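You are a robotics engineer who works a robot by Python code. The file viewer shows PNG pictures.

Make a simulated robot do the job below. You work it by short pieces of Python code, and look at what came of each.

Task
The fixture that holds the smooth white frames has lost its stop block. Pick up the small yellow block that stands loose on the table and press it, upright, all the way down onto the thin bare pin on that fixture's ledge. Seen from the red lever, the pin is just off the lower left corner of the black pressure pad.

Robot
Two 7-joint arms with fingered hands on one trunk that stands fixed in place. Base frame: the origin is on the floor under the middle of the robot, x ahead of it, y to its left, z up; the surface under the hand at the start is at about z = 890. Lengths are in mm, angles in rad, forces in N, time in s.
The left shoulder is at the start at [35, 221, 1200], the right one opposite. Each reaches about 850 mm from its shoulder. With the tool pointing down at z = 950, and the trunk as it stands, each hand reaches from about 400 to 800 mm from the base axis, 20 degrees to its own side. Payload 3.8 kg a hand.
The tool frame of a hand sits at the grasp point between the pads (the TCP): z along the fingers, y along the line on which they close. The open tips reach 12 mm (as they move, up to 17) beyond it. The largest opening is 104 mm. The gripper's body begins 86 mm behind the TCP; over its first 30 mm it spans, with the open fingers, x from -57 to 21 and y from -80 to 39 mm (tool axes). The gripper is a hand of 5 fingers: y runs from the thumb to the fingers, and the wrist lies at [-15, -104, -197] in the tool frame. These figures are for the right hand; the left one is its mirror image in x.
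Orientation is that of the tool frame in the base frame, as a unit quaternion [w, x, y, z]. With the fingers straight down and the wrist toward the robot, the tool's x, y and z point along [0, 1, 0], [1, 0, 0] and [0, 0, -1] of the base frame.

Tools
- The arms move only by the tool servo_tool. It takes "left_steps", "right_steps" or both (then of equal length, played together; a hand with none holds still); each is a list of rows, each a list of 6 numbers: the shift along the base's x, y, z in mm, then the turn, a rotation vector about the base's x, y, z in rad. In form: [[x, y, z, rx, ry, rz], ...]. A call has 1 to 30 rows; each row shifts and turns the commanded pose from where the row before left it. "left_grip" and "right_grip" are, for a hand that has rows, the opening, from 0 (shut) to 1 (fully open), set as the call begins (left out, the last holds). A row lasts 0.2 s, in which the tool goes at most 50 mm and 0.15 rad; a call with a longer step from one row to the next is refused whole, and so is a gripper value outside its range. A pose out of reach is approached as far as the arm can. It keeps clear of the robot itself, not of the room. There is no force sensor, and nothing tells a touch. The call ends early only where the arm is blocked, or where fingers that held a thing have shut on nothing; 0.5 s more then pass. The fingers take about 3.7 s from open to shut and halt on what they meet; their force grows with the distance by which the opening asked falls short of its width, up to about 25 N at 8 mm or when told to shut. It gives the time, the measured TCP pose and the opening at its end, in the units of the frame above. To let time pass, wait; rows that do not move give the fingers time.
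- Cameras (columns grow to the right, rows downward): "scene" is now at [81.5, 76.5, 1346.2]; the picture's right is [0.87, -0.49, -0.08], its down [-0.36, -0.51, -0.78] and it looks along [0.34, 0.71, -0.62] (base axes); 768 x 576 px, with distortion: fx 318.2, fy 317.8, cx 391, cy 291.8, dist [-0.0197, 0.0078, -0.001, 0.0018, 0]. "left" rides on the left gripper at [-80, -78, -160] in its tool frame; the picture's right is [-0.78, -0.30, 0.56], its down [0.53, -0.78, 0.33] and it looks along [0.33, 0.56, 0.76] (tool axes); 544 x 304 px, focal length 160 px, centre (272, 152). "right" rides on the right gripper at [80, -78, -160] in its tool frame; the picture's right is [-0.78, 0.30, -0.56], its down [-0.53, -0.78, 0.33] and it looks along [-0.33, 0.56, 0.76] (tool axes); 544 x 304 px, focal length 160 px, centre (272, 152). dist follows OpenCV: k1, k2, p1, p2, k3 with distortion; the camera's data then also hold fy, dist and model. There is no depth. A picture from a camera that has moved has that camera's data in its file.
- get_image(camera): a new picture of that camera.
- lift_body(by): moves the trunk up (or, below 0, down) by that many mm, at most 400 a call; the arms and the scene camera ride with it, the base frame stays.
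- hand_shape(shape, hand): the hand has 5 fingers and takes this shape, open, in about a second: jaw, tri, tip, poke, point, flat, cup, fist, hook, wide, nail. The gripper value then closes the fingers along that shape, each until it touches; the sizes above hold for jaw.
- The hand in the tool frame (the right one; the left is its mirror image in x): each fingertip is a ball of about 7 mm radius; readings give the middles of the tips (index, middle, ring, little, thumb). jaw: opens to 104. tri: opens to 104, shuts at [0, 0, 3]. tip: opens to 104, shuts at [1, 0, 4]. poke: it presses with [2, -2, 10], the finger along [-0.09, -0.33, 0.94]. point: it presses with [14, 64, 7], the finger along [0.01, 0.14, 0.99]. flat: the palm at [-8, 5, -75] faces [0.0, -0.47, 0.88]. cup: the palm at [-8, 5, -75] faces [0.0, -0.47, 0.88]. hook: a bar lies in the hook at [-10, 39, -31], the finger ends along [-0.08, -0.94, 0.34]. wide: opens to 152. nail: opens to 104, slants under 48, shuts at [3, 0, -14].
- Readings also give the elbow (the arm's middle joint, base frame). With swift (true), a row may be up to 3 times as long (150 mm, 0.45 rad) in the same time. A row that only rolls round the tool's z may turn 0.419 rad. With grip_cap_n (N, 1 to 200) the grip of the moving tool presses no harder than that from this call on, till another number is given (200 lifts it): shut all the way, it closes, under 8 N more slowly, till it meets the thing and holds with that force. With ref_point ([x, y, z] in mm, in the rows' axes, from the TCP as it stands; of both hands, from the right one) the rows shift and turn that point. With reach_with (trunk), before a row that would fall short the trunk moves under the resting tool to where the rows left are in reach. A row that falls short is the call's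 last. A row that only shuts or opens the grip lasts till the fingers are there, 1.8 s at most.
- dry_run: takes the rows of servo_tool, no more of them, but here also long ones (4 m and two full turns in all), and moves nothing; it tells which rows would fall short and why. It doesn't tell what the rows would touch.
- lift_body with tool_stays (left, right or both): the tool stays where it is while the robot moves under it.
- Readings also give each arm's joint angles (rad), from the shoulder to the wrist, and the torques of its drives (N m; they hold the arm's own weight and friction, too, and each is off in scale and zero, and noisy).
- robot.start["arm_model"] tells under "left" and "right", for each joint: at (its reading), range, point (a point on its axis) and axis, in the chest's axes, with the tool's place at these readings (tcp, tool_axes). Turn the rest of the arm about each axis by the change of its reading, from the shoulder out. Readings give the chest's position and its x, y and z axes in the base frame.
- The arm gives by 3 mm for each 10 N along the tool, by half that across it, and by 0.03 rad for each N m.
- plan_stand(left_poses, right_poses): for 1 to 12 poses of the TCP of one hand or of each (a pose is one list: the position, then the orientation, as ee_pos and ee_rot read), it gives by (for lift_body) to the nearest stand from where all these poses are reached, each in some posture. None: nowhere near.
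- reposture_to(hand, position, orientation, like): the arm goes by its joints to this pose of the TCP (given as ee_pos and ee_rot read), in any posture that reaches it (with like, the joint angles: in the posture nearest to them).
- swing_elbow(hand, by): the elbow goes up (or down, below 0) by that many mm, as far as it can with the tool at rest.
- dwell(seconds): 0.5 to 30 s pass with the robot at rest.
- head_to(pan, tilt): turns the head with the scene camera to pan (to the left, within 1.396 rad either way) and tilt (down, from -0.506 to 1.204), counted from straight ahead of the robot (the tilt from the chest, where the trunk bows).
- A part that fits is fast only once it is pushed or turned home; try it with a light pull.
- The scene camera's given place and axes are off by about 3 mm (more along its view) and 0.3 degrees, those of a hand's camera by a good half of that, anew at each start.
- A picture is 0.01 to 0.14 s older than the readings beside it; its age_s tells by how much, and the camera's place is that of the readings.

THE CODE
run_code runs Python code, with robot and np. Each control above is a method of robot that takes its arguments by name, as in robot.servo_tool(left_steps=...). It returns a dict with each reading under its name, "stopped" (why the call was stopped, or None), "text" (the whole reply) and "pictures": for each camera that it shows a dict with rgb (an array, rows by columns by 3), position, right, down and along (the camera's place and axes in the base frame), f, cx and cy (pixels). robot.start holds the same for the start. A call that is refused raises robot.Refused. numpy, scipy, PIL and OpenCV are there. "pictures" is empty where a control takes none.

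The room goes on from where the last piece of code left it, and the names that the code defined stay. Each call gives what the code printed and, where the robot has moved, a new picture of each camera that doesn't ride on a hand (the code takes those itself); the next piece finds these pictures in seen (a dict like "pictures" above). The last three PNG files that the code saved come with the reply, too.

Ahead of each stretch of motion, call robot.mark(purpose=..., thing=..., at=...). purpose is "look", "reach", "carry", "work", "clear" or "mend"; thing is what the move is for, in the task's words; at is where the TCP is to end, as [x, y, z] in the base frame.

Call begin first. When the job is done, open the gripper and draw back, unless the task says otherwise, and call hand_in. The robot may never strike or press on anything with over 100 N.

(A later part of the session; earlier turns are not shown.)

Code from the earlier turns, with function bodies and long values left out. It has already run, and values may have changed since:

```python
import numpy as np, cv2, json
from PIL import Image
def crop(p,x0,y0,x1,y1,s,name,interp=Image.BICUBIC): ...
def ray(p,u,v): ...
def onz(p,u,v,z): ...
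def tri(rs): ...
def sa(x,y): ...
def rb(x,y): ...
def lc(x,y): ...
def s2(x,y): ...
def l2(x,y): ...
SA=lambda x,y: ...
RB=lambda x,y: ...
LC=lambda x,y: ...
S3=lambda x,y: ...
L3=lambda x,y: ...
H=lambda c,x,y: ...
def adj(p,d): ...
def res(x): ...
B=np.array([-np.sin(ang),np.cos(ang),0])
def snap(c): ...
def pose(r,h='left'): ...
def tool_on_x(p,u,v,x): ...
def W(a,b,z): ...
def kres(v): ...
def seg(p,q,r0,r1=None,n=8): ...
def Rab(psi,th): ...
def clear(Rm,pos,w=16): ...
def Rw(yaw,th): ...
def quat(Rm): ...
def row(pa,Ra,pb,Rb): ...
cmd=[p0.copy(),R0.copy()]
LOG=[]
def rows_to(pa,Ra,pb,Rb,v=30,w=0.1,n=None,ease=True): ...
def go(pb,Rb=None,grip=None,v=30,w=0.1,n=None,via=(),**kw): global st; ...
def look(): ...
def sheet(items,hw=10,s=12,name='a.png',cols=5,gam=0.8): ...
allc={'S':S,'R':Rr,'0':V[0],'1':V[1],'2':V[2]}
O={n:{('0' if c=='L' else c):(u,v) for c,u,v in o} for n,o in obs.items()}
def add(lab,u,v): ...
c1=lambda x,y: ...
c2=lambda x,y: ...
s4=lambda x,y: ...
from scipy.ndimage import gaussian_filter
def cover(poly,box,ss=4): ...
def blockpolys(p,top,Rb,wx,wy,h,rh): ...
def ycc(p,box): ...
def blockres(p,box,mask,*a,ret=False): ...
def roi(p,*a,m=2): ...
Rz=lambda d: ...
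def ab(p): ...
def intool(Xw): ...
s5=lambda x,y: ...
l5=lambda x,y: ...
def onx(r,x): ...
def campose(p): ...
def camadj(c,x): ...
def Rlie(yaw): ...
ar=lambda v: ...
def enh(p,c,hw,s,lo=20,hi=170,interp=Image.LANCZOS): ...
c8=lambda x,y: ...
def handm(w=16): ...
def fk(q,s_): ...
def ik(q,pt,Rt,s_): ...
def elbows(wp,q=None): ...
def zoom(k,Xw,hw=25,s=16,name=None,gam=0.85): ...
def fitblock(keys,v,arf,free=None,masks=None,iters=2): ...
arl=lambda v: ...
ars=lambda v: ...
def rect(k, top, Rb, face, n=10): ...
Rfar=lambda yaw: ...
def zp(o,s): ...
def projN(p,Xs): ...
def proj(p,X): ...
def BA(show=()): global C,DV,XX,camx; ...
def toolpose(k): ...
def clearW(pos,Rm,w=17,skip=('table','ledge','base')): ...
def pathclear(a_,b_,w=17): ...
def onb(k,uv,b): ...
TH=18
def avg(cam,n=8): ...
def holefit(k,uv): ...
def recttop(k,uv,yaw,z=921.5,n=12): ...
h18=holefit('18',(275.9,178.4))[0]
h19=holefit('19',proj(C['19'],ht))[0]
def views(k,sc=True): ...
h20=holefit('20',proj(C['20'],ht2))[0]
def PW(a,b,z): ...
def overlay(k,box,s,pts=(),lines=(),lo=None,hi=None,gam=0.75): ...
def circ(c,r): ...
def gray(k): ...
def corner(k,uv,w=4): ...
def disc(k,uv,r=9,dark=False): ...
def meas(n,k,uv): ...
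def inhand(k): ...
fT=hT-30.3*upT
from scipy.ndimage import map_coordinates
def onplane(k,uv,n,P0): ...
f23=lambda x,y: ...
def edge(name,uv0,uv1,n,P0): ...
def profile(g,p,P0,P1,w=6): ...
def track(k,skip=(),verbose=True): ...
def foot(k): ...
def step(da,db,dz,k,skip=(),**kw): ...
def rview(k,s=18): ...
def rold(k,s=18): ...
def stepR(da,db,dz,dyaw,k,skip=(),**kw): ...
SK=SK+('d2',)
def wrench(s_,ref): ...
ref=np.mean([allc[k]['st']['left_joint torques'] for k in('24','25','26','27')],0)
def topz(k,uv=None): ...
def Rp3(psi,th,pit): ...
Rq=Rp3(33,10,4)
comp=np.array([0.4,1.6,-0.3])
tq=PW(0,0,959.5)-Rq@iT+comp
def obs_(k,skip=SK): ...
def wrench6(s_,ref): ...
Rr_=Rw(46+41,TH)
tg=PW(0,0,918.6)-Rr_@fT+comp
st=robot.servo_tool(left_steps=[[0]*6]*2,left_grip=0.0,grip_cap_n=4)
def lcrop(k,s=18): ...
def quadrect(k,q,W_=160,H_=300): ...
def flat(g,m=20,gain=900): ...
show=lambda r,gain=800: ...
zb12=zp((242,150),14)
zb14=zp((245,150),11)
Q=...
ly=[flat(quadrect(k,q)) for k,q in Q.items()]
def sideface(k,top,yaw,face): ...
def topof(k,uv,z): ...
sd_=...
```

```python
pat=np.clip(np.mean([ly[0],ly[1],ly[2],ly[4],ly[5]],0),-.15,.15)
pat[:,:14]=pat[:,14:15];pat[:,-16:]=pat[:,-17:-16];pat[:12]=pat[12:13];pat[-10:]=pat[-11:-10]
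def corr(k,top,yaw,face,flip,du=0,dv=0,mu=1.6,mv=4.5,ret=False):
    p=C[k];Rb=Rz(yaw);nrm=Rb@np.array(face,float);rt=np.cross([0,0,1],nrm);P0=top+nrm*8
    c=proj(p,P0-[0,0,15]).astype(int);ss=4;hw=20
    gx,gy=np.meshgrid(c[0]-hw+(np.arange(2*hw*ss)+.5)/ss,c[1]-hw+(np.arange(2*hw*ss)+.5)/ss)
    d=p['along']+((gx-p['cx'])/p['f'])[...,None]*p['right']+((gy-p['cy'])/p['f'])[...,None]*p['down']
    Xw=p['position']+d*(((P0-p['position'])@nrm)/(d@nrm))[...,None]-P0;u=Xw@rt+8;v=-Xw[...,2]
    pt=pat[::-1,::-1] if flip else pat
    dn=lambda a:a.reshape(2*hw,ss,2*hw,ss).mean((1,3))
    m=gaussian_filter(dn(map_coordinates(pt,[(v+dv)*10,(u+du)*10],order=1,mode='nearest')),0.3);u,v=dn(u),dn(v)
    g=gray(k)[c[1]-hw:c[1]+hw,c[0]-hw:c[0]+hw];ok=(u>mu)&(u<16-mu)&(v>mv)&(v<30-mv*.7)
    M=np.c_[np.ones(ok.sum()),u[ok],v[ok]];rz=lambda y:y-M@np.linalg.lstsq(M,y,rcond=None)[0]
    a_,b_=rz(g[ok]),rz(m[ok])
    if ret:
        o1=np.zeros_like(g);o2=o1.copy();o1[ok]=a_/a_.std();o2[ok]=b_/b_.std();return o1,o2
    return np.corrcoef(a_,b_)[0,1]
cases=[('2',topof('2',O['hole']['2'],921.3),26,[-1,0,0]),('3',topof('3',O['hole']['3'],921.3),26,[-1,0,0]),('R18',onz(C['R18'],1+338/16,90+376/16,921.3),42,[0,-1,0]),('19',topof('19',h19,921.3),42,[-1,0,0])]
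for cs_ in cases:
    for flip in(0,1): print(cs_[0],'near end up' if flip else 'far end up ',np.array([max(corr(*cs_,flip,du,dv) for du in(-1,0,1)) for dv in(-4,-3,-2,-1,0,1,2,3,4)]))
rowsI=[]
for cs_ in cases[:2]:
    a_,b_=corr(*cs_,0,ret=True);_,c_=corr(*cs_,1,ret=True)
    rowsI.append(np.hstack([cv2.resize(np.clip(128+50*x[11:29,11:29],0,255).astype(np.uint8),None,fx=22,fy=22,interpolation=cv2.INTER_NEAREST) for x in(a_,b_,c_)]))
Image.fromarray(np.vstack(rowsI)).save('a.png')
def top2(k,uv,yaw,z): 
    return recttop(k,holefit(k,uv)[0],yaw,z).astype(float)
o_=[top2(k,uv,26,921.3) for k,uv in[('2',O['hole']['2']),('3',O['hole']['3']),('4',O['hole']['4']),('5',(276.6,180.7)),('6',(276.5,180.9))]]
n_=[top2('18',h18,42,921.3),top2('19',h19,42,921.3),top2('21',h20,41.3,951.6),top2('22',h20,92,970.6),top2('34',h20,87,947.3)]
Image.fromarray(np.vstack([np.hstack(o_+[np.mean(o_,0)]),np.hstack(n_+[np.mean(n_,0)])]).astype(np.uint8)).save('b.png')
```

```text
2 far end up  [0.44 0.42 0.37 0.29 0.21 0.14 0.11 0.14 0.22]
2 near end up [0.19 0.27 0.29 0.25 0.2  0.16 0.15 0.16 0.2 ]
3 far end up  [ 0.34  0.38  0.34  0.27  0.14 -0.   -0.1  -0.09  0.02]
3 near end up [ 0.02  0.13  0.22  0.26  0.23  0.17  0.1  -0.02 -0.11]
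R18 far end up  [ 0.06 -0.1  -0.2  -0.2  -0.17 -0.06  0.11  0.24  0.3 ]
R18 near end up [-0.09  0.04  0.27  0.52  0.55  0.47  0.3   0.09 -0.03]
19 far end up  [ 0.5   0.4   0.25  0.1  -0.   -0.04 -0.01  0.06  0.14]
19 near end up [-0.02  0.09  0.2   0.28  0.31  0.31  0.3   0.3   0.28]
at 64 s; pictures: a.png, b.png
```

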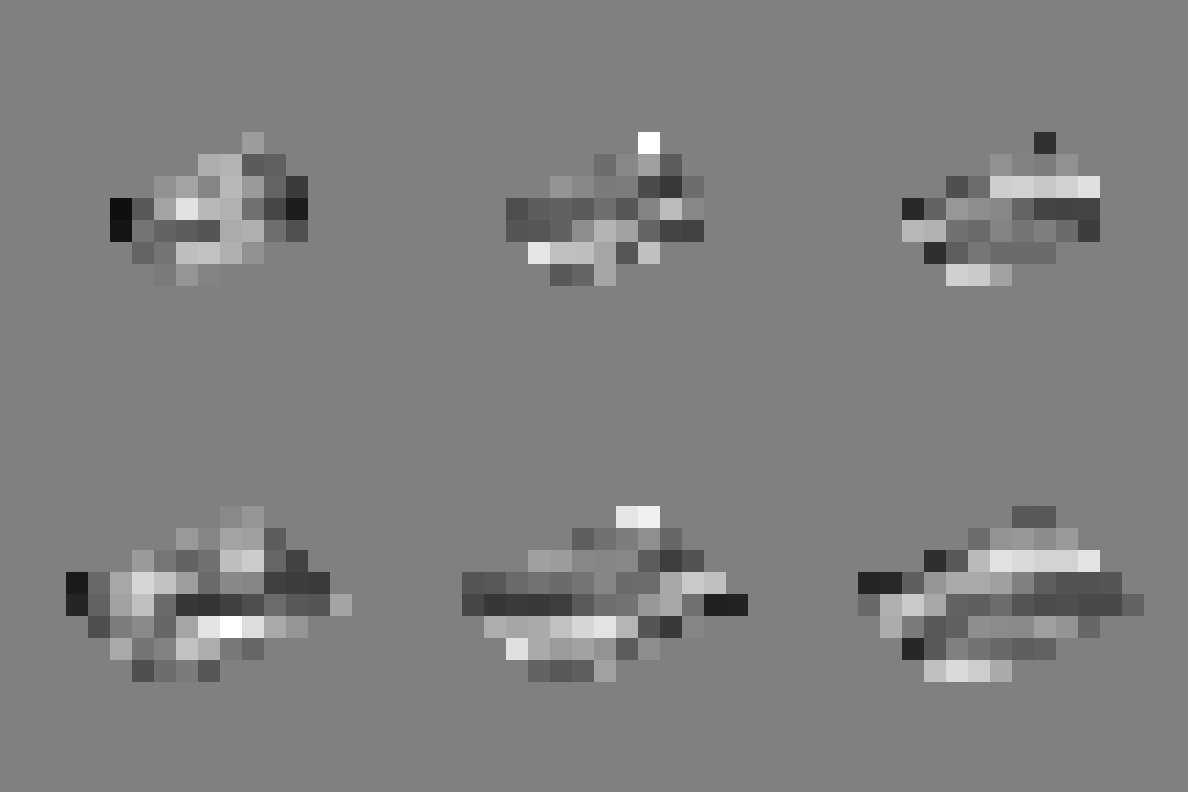

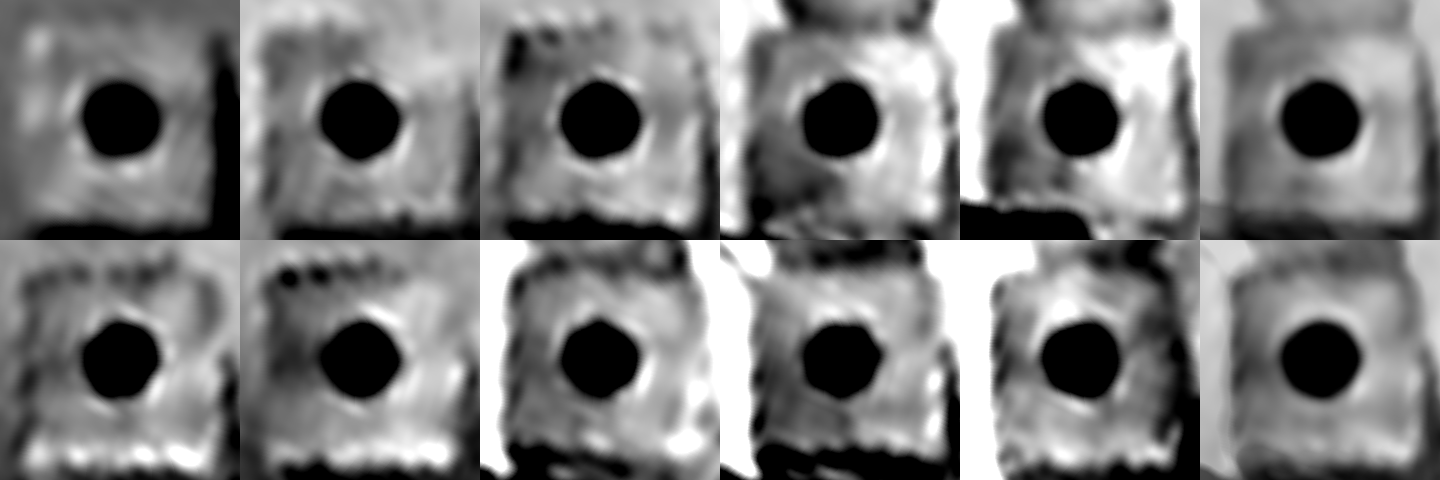

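```python
s=snap('scene');crop(s,0,0,768,576,2,'a.png')
l=snap('left');l['rgb']=avg('left',4);crop(l,0,0,544,304,3,'b.png')
s['rgb']=avg('scene',6)
u,v=proj(C['S41'],PW(0,0,930));print(u,v)
crop(s,int(u)-70,int(v)-70,int(u)+70,int(v)+50,9,'c.png')
```

```text
grain 3.8
grain 0.68
507.5709992449579 303.9126047529776
at 64 s; pictures: a.png, b.png, c.png
```

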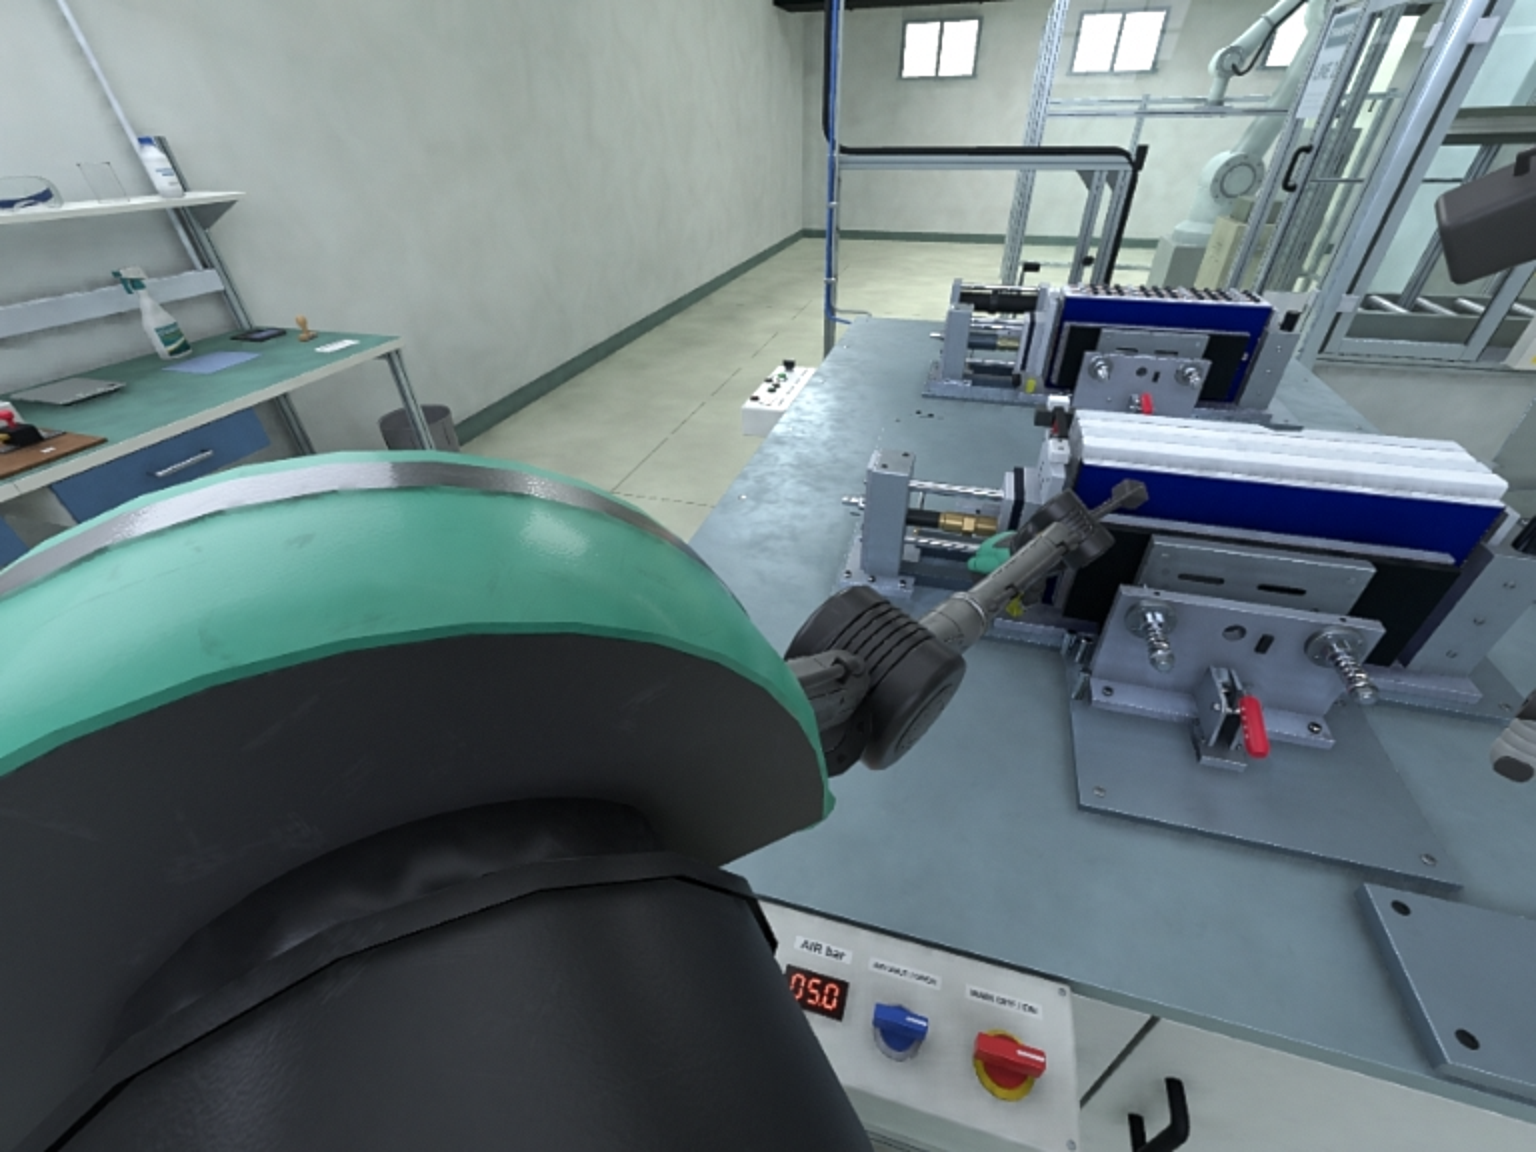

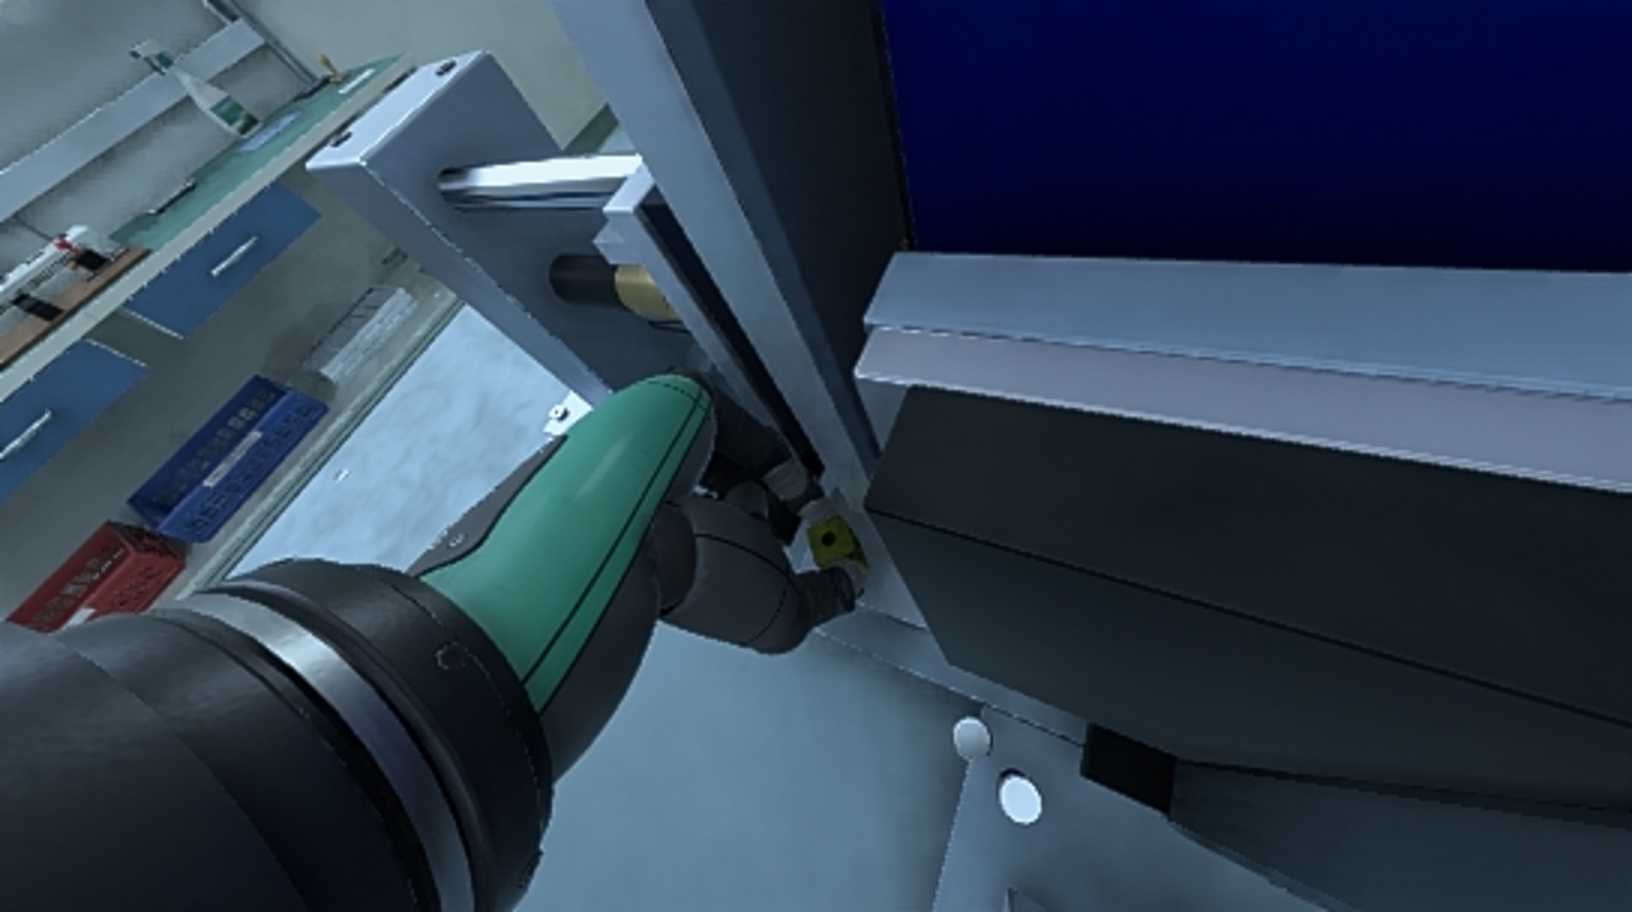

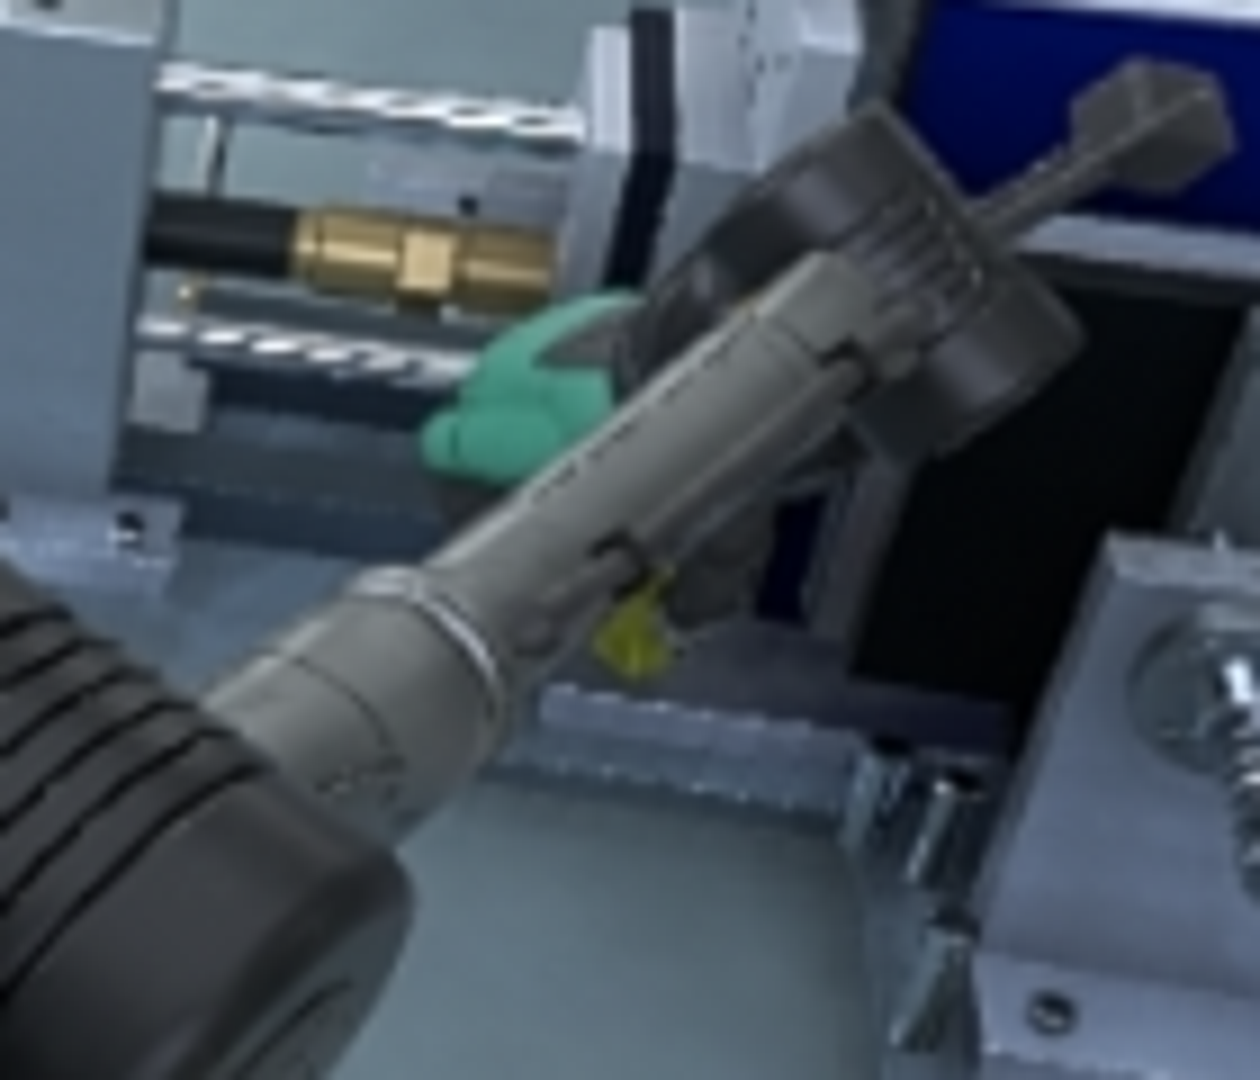

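```python
for i,s_ in enumerate(LOG):
    p,Rm=pose(s_);print(i,s_['time_s'],s_['stopped'],p,'z',Rm[:,2],'y',Rm[:,1],'w',s_['left_grip_width'],s_['left_joint torques'])
for k in allc:
    if 'state' in allc[k] and k[0] not in 'SRT': print(k,allc[k]['state'].get('time_s'),end='; ')
print()
for k in ['36','37','38','39','40','41']:
    try: topz(k)
    except Exception as e: print(k,e)
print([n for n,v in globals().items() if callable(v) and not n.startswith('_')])
```

```text
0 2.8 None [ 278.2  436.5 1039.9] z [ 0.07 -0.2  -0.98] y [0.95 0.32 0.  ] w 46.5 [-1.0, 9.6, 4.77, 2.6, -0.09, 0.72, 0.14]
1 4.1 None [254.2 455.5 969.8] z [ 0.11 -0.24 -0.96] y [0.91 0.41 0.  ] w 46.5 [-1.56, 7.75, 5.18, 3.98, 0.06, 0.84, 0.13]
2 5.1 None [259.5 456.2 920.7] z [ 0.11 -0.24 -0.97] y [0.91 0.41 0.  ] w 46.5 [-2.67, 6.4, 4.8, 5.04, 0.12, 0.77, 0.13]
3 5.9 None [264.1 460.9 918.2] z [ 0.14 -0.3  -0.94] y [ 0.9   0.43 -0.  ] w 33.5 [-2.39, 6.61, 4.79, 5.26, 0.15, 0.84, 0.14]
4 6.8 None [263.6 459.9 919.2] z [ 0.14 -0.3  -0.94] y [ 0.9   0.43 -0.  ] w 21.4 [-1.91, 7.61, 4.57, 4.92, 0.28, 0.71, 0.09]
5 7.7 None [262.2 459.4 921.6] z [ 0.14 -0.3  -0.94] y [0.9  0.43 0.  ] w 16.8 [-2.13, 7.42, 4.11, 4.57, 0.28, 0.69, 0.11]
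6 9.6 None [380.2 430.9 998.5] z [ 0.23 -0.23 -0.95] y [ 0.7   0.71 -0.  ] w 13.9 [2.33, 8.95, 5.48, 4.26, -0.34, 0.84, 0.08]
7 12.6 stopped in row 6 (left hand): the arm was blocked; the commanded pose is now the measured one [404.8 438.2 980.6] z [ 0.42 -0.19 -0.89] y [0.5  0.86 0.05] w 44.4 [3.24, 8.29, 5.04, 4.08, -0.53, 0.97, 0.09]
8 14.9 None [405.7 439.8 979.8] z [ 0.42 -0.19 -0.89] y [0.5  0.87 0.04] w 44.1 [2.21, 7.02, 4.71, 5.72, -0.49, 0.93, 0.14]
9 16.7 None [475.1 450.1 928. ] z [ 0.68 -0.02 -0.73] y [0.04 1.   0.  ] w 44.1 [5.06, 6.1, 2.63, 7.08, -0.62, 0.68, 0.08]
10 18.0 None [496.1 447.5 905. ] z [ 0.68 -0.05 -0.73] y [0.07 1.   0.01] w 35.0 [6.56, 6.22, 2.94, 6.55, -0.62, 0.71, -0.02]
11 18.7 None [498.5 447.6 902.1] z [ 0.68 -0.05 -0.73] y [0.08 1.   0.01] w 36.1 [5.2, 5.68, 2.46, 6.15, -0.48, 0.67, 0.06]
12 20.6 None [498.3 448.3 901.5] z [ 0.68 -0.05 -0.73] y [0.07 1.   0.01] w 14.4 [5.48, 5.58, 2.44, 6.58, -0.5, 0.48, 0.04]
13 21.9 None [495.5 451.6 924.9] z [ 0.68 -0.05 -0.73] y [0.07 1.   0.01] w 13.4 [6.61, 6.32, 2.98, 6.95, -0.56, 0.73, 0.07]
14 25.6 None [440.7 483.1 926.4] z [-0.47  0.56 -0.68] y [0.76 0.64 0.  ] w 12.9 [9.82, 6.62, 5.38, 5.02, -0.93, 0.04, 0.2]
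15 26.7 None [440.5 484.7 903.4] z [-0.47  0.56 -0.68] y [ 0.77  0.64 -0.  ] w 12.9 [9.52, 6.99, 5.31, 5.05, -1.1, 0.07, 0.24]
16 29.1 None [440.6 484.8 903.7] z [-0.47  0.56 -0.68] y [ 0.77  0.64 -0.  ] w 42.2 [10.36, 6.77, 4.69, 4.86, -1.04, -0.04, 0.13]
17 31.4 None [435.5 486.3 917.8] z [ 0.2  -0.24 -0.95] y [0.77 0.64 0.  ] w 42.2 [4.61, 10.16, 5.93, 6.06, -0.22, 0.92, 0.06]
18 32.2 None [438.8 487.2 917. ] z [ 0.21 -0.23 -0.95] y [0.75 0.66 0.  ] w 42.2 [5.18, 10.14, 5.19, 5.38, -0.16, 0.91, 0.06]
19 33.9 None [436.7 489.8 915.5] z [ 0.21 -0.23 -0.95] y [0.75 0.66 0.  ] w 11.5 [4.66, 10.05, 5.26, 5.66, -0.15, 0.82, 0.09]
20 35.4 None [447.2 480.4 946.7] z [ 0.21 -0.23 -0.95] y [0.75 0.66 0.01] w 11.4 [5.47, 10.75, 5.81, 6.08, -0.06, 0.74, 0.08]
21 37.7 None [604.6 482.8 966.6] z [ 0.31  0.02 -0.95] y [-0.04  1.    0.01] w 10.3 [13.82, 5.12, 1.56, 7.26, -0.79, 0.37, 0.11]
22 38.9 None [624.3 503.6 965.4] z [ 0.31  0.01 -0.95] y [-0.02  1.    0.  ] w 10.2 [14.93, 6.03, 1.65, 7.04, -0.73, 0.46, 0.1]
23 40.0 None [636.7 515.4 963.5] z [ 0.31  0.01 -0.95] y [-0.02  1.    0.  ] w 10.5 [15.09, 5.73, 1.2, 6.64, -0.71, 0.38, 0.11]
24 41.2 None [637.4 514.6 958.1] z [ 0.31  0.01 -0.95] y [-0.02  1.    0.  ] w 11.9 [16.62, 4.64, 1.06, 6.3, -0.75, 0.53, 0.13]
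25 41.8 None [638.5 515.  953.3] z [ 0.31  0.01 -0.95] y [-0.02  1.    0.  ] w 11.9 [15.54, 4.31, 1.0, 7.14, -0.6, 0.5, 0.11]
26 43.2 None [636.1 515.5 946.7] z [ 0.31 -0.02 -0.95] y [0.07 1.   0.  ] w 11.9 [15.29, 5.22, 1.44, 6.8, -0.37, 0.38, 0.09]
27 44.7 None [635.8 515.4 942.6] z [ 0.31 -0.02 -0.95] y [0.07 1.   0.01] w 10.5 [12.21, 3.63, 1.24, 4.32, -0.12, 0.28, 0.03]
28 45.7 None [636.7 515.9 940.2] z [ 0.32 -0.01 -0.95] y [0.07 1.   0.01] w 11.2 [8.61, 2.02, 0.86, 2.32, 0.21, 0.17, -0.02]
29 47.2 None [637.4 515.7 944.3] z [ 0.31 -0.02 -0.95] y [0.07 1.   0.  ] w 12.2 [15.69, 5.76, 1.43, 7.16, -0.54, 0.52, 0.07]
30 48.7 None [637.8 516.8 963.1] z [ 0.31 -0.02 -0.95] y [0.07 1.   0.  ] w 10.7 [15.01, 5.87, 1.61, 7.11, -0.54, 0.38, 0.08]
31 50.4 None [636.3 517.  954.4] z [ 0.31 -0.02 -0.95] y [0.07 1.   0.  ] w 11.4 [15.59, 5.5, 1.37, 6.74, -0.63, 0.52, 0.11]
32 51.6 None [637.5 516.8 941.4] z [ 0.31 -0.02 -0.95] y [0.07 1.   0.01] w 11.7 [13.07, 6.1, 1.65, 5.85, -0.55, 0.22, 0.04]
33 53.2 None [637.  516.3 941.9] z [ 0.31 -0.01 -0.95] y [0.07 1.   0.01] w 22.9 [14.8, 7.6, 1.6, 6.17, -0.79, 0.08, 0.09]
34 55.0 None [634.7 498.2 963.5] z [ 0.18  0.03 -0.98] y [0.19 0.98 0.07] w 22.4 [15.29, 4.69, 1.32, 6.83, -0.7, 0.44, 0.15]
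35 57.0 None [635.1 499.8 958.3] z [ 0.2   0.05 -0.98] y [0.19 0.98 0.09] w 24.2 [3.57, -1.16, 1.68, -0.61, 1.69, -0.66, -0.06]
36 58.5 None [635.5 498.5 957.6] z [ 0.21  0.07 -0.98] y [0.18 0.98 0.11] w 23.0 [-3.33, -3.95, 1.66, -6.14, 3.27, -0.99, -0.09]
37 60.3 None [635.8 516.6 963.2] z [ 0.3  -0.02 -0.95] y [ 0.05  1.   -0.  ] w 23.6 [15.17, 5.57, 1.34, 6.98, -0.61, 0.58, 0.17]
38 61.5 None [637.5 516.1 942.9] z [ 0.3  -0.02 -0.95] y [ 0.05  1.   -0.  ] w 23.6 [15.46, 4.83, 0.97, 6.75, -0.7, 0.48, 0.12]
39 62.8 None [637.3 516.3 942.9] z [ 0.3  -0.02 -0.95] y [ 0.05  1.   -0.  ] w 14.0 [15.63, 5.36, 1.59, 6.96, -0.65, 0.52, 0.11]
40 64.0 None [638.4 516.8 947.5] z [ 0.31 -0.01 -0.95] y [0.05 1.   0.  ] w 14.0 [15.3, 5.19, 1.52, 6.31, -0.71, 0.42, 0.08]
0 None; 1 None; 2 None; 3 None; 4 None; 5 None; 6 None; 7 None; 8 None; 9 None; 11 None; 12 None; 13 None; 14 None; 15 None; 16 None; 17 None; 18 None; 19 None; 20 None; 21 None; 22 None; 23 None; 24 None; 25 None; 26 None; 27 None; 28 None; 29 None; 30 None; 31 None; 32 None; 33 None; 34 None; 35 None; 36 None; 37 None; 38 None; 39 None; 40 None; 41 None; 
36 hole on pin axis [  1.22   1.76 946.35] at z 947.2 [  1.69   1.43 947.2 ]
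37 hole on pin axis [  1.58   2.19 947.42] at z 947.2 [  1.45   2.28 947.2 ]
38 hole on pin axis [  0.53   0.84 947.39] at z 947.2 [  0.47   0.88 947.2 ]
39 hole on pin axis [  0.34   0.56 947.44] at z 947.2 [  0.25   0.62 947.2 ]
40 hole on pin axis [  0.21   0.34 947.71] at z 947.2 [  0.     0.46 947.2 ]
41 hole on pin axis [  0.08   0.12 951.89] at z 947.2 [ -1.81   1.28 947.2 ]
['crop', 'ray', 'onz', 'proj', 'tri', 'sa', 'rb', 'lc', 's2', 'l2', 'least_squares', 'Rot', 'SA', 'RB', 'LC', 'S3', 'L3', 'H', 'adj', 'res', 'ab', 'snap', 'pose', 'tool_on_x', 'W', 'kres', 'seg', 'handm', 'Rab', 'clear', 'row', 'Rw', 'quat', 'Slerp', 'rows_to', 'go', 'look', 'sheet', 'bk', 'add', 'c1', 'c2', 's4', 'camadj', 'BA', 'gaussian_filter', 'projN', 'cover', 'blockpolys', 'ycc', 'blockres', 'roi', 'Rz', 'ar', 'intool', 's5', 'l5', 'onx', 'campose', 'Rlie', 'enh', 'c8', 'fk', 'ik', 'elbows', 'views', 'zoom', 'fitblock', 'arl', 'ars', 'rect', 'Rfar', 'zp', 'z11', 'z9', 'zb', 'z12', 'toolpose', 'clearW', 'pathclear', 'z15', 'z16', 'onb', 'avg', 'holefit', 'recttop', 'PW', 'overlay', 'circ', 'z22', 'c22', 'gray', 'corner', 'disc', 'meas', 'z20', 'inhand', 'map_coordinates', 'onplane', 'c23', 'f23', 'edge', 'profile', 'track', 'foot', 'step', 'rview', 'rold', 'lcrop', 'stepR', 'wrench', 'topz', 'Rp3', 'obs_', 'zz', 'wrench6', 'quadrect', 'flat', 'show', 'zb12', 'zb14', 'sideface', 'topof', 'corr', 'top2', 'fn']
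at 64 s; pictures: none, as the robot has not moved
```

```python
robot.mark(purpose="work",thing="yellow block on the pin: check whether the fit grips it",at=[float(x) for x in cmd[0]])
st=robot.servo_tool(left_steps=[[0,0,0,0,0,0]],left_grip=0.22);LOG.append(st)
print(st['stopped'],st['time_s'],st['left_grip_width'],st['left_fingertips'][0],st['left_fingertips'][4])
obs_('42',SK);topz('42')
row([lcrop('40'),lcrop('41'),lcrop('42')]).save('c.png') if False else None
```

```text
None 65.3 22.5 [0.1, 18.9, 4.4] [0.2, -18.7, 2.6]
grain 4.07
cam-derived pos [636.82 515.97 945.92] err [ 0.52 -2.01 -0.81] pinch [637.88 515.91 942.58]
track [-0.51 -0.75  1.06 -0.01 -0.01  0.01] {'ledge': -1.7, 'plateback1': -0.1, 'pink1': 0.1, 'plateleft': -0.2, 'pinkleft': 0.3, 'pushv': 0.1, 'base': -0.2, 'brkv': 0.6, 'd1u': -0.0, 'd1v': 2.8}
index tip [-11.12  13.15 942.94] by reading [-12.24  13.9  942.72]
42 hole on pin axis [ -0.33  -0.54 947.32] at z 947.2 [ -0.37  -0.52 947.2 ]
at 65 s; pictures: scene, a.png, b.png
```

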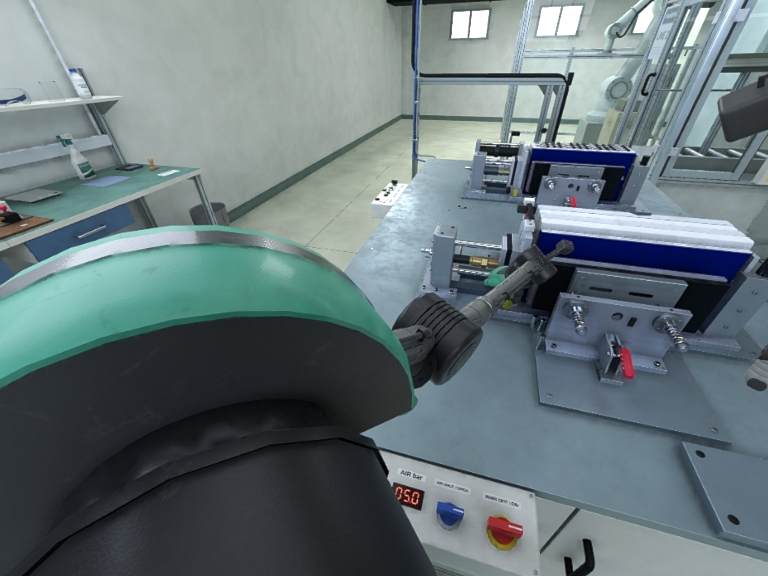

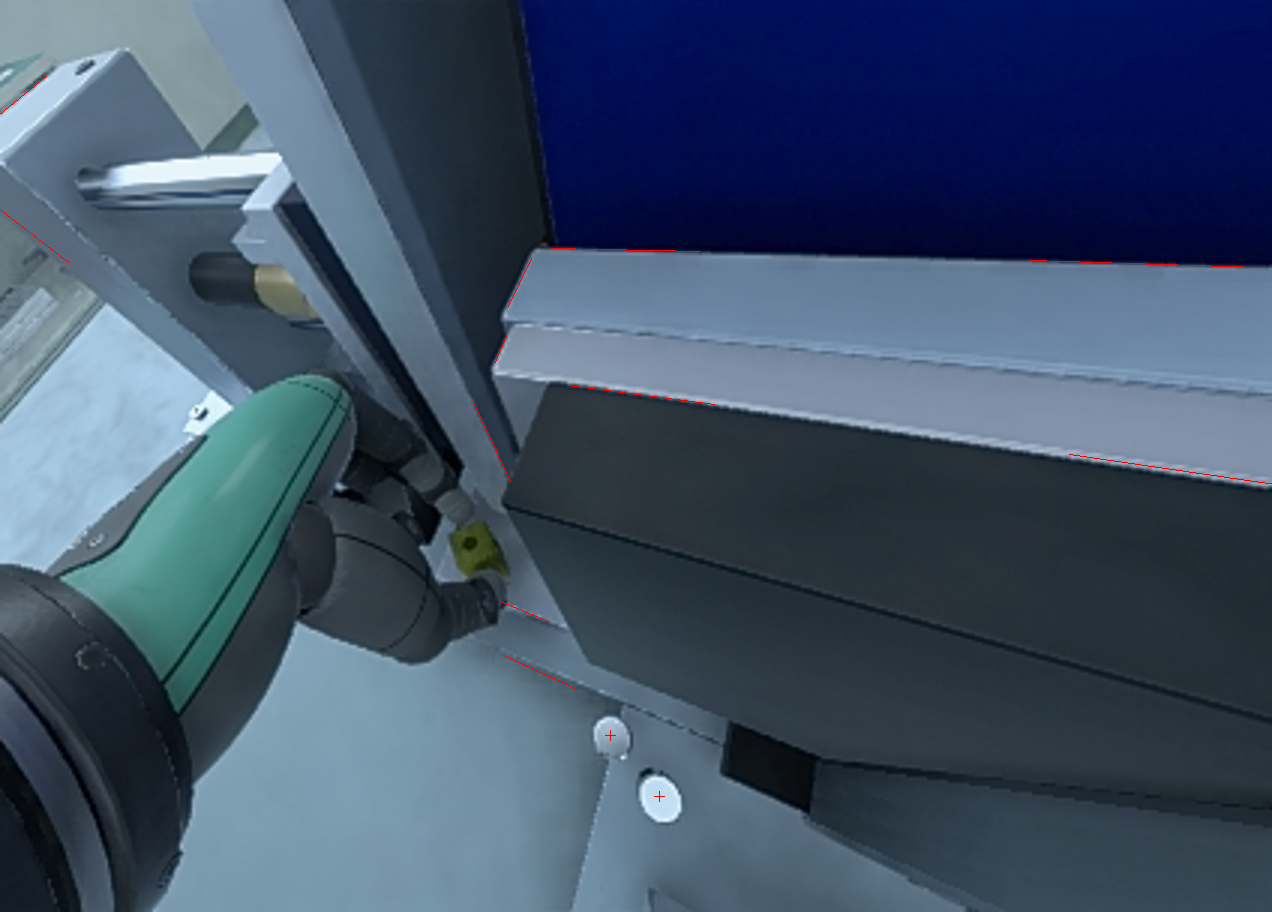

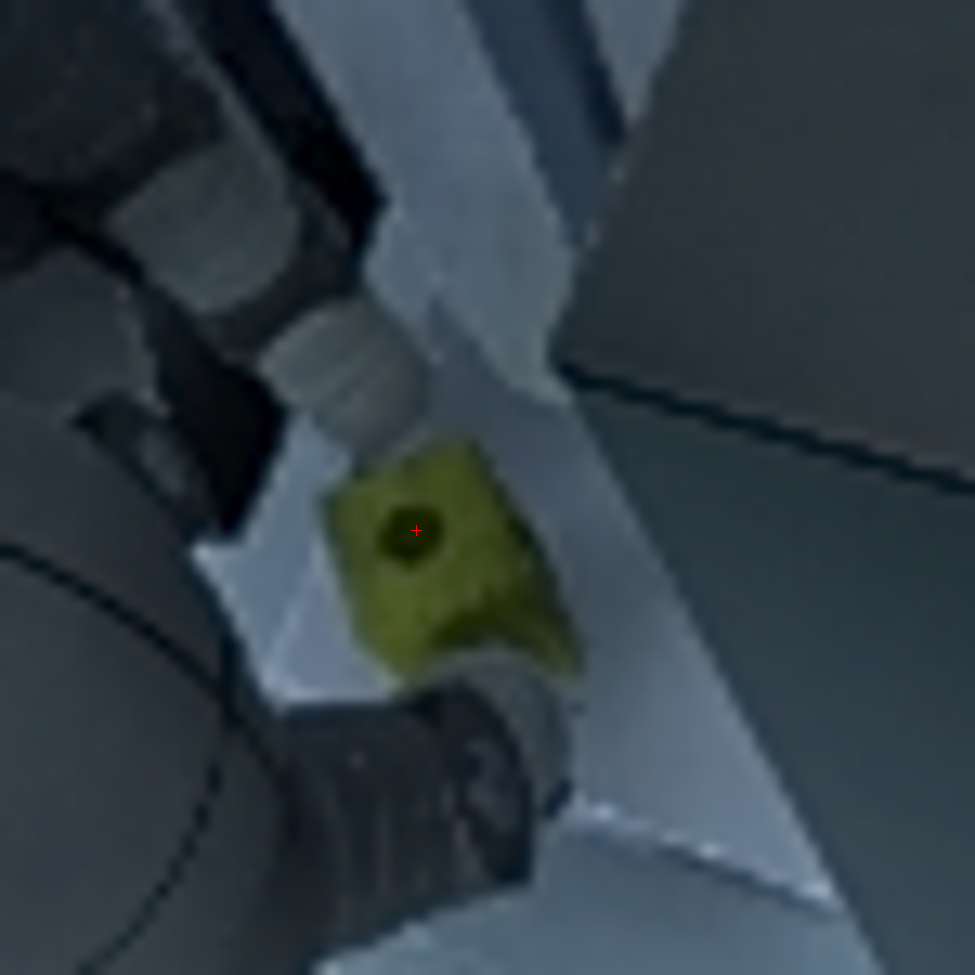

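```python
crop(allc['S'],0,0,768,576,1.6,'a.png');crop(allc['S16'],0,0,768,576,1.6,'b.png');crop(allc['S13'],0,0,768,576,1.6,'c.png')
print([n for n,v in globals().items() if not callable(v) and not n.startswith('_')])
```

```text
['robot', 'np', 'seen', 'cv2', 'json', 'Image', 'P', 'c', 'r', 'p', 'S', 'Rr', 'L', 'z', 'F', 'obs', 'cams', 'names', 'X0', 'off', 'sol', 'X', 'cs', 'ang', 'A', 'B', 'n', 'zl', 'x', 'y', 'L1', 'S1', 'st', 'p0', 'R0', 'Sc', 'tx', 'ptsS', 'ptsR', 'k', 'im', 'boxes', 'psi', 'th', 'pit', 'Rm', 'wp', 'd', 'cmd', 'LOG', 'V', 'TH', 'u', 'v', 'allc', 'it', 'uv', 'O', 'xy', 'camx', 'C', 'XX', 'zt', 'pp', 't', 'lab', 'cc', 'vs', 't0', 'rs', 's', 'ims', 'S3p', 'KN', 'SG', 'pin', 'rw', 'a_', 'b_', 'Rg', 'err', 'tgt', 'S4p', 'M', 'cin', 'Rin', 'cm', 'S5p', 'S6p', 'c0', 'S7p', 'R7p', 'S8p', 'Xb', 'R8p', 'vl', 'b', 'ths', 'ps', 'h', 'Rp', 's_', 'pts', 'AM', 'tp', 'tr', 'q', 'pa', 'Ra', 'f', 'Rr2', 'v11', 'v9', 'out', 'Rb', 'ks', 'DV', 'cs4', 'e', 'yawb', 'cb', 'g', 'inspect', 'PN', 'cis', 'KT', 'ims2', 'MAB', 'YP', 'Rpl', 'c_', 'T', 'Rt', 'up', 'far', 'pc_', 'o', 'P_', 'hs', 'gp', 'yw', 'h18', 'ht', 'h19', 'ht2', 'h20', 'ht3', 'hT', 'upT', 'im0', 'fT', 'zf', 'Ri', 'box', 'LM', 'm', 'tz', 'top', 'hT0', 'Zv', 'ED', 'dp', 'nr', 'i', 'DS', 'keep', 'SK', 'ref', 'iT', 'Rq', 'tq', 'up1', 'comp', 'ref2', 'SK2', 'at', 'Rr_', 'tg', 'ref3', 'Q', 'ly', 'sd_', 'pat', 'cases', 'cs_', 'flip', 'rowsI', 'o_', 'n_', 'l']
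at 65 s; pictures: a.png, b.png, c.png
```

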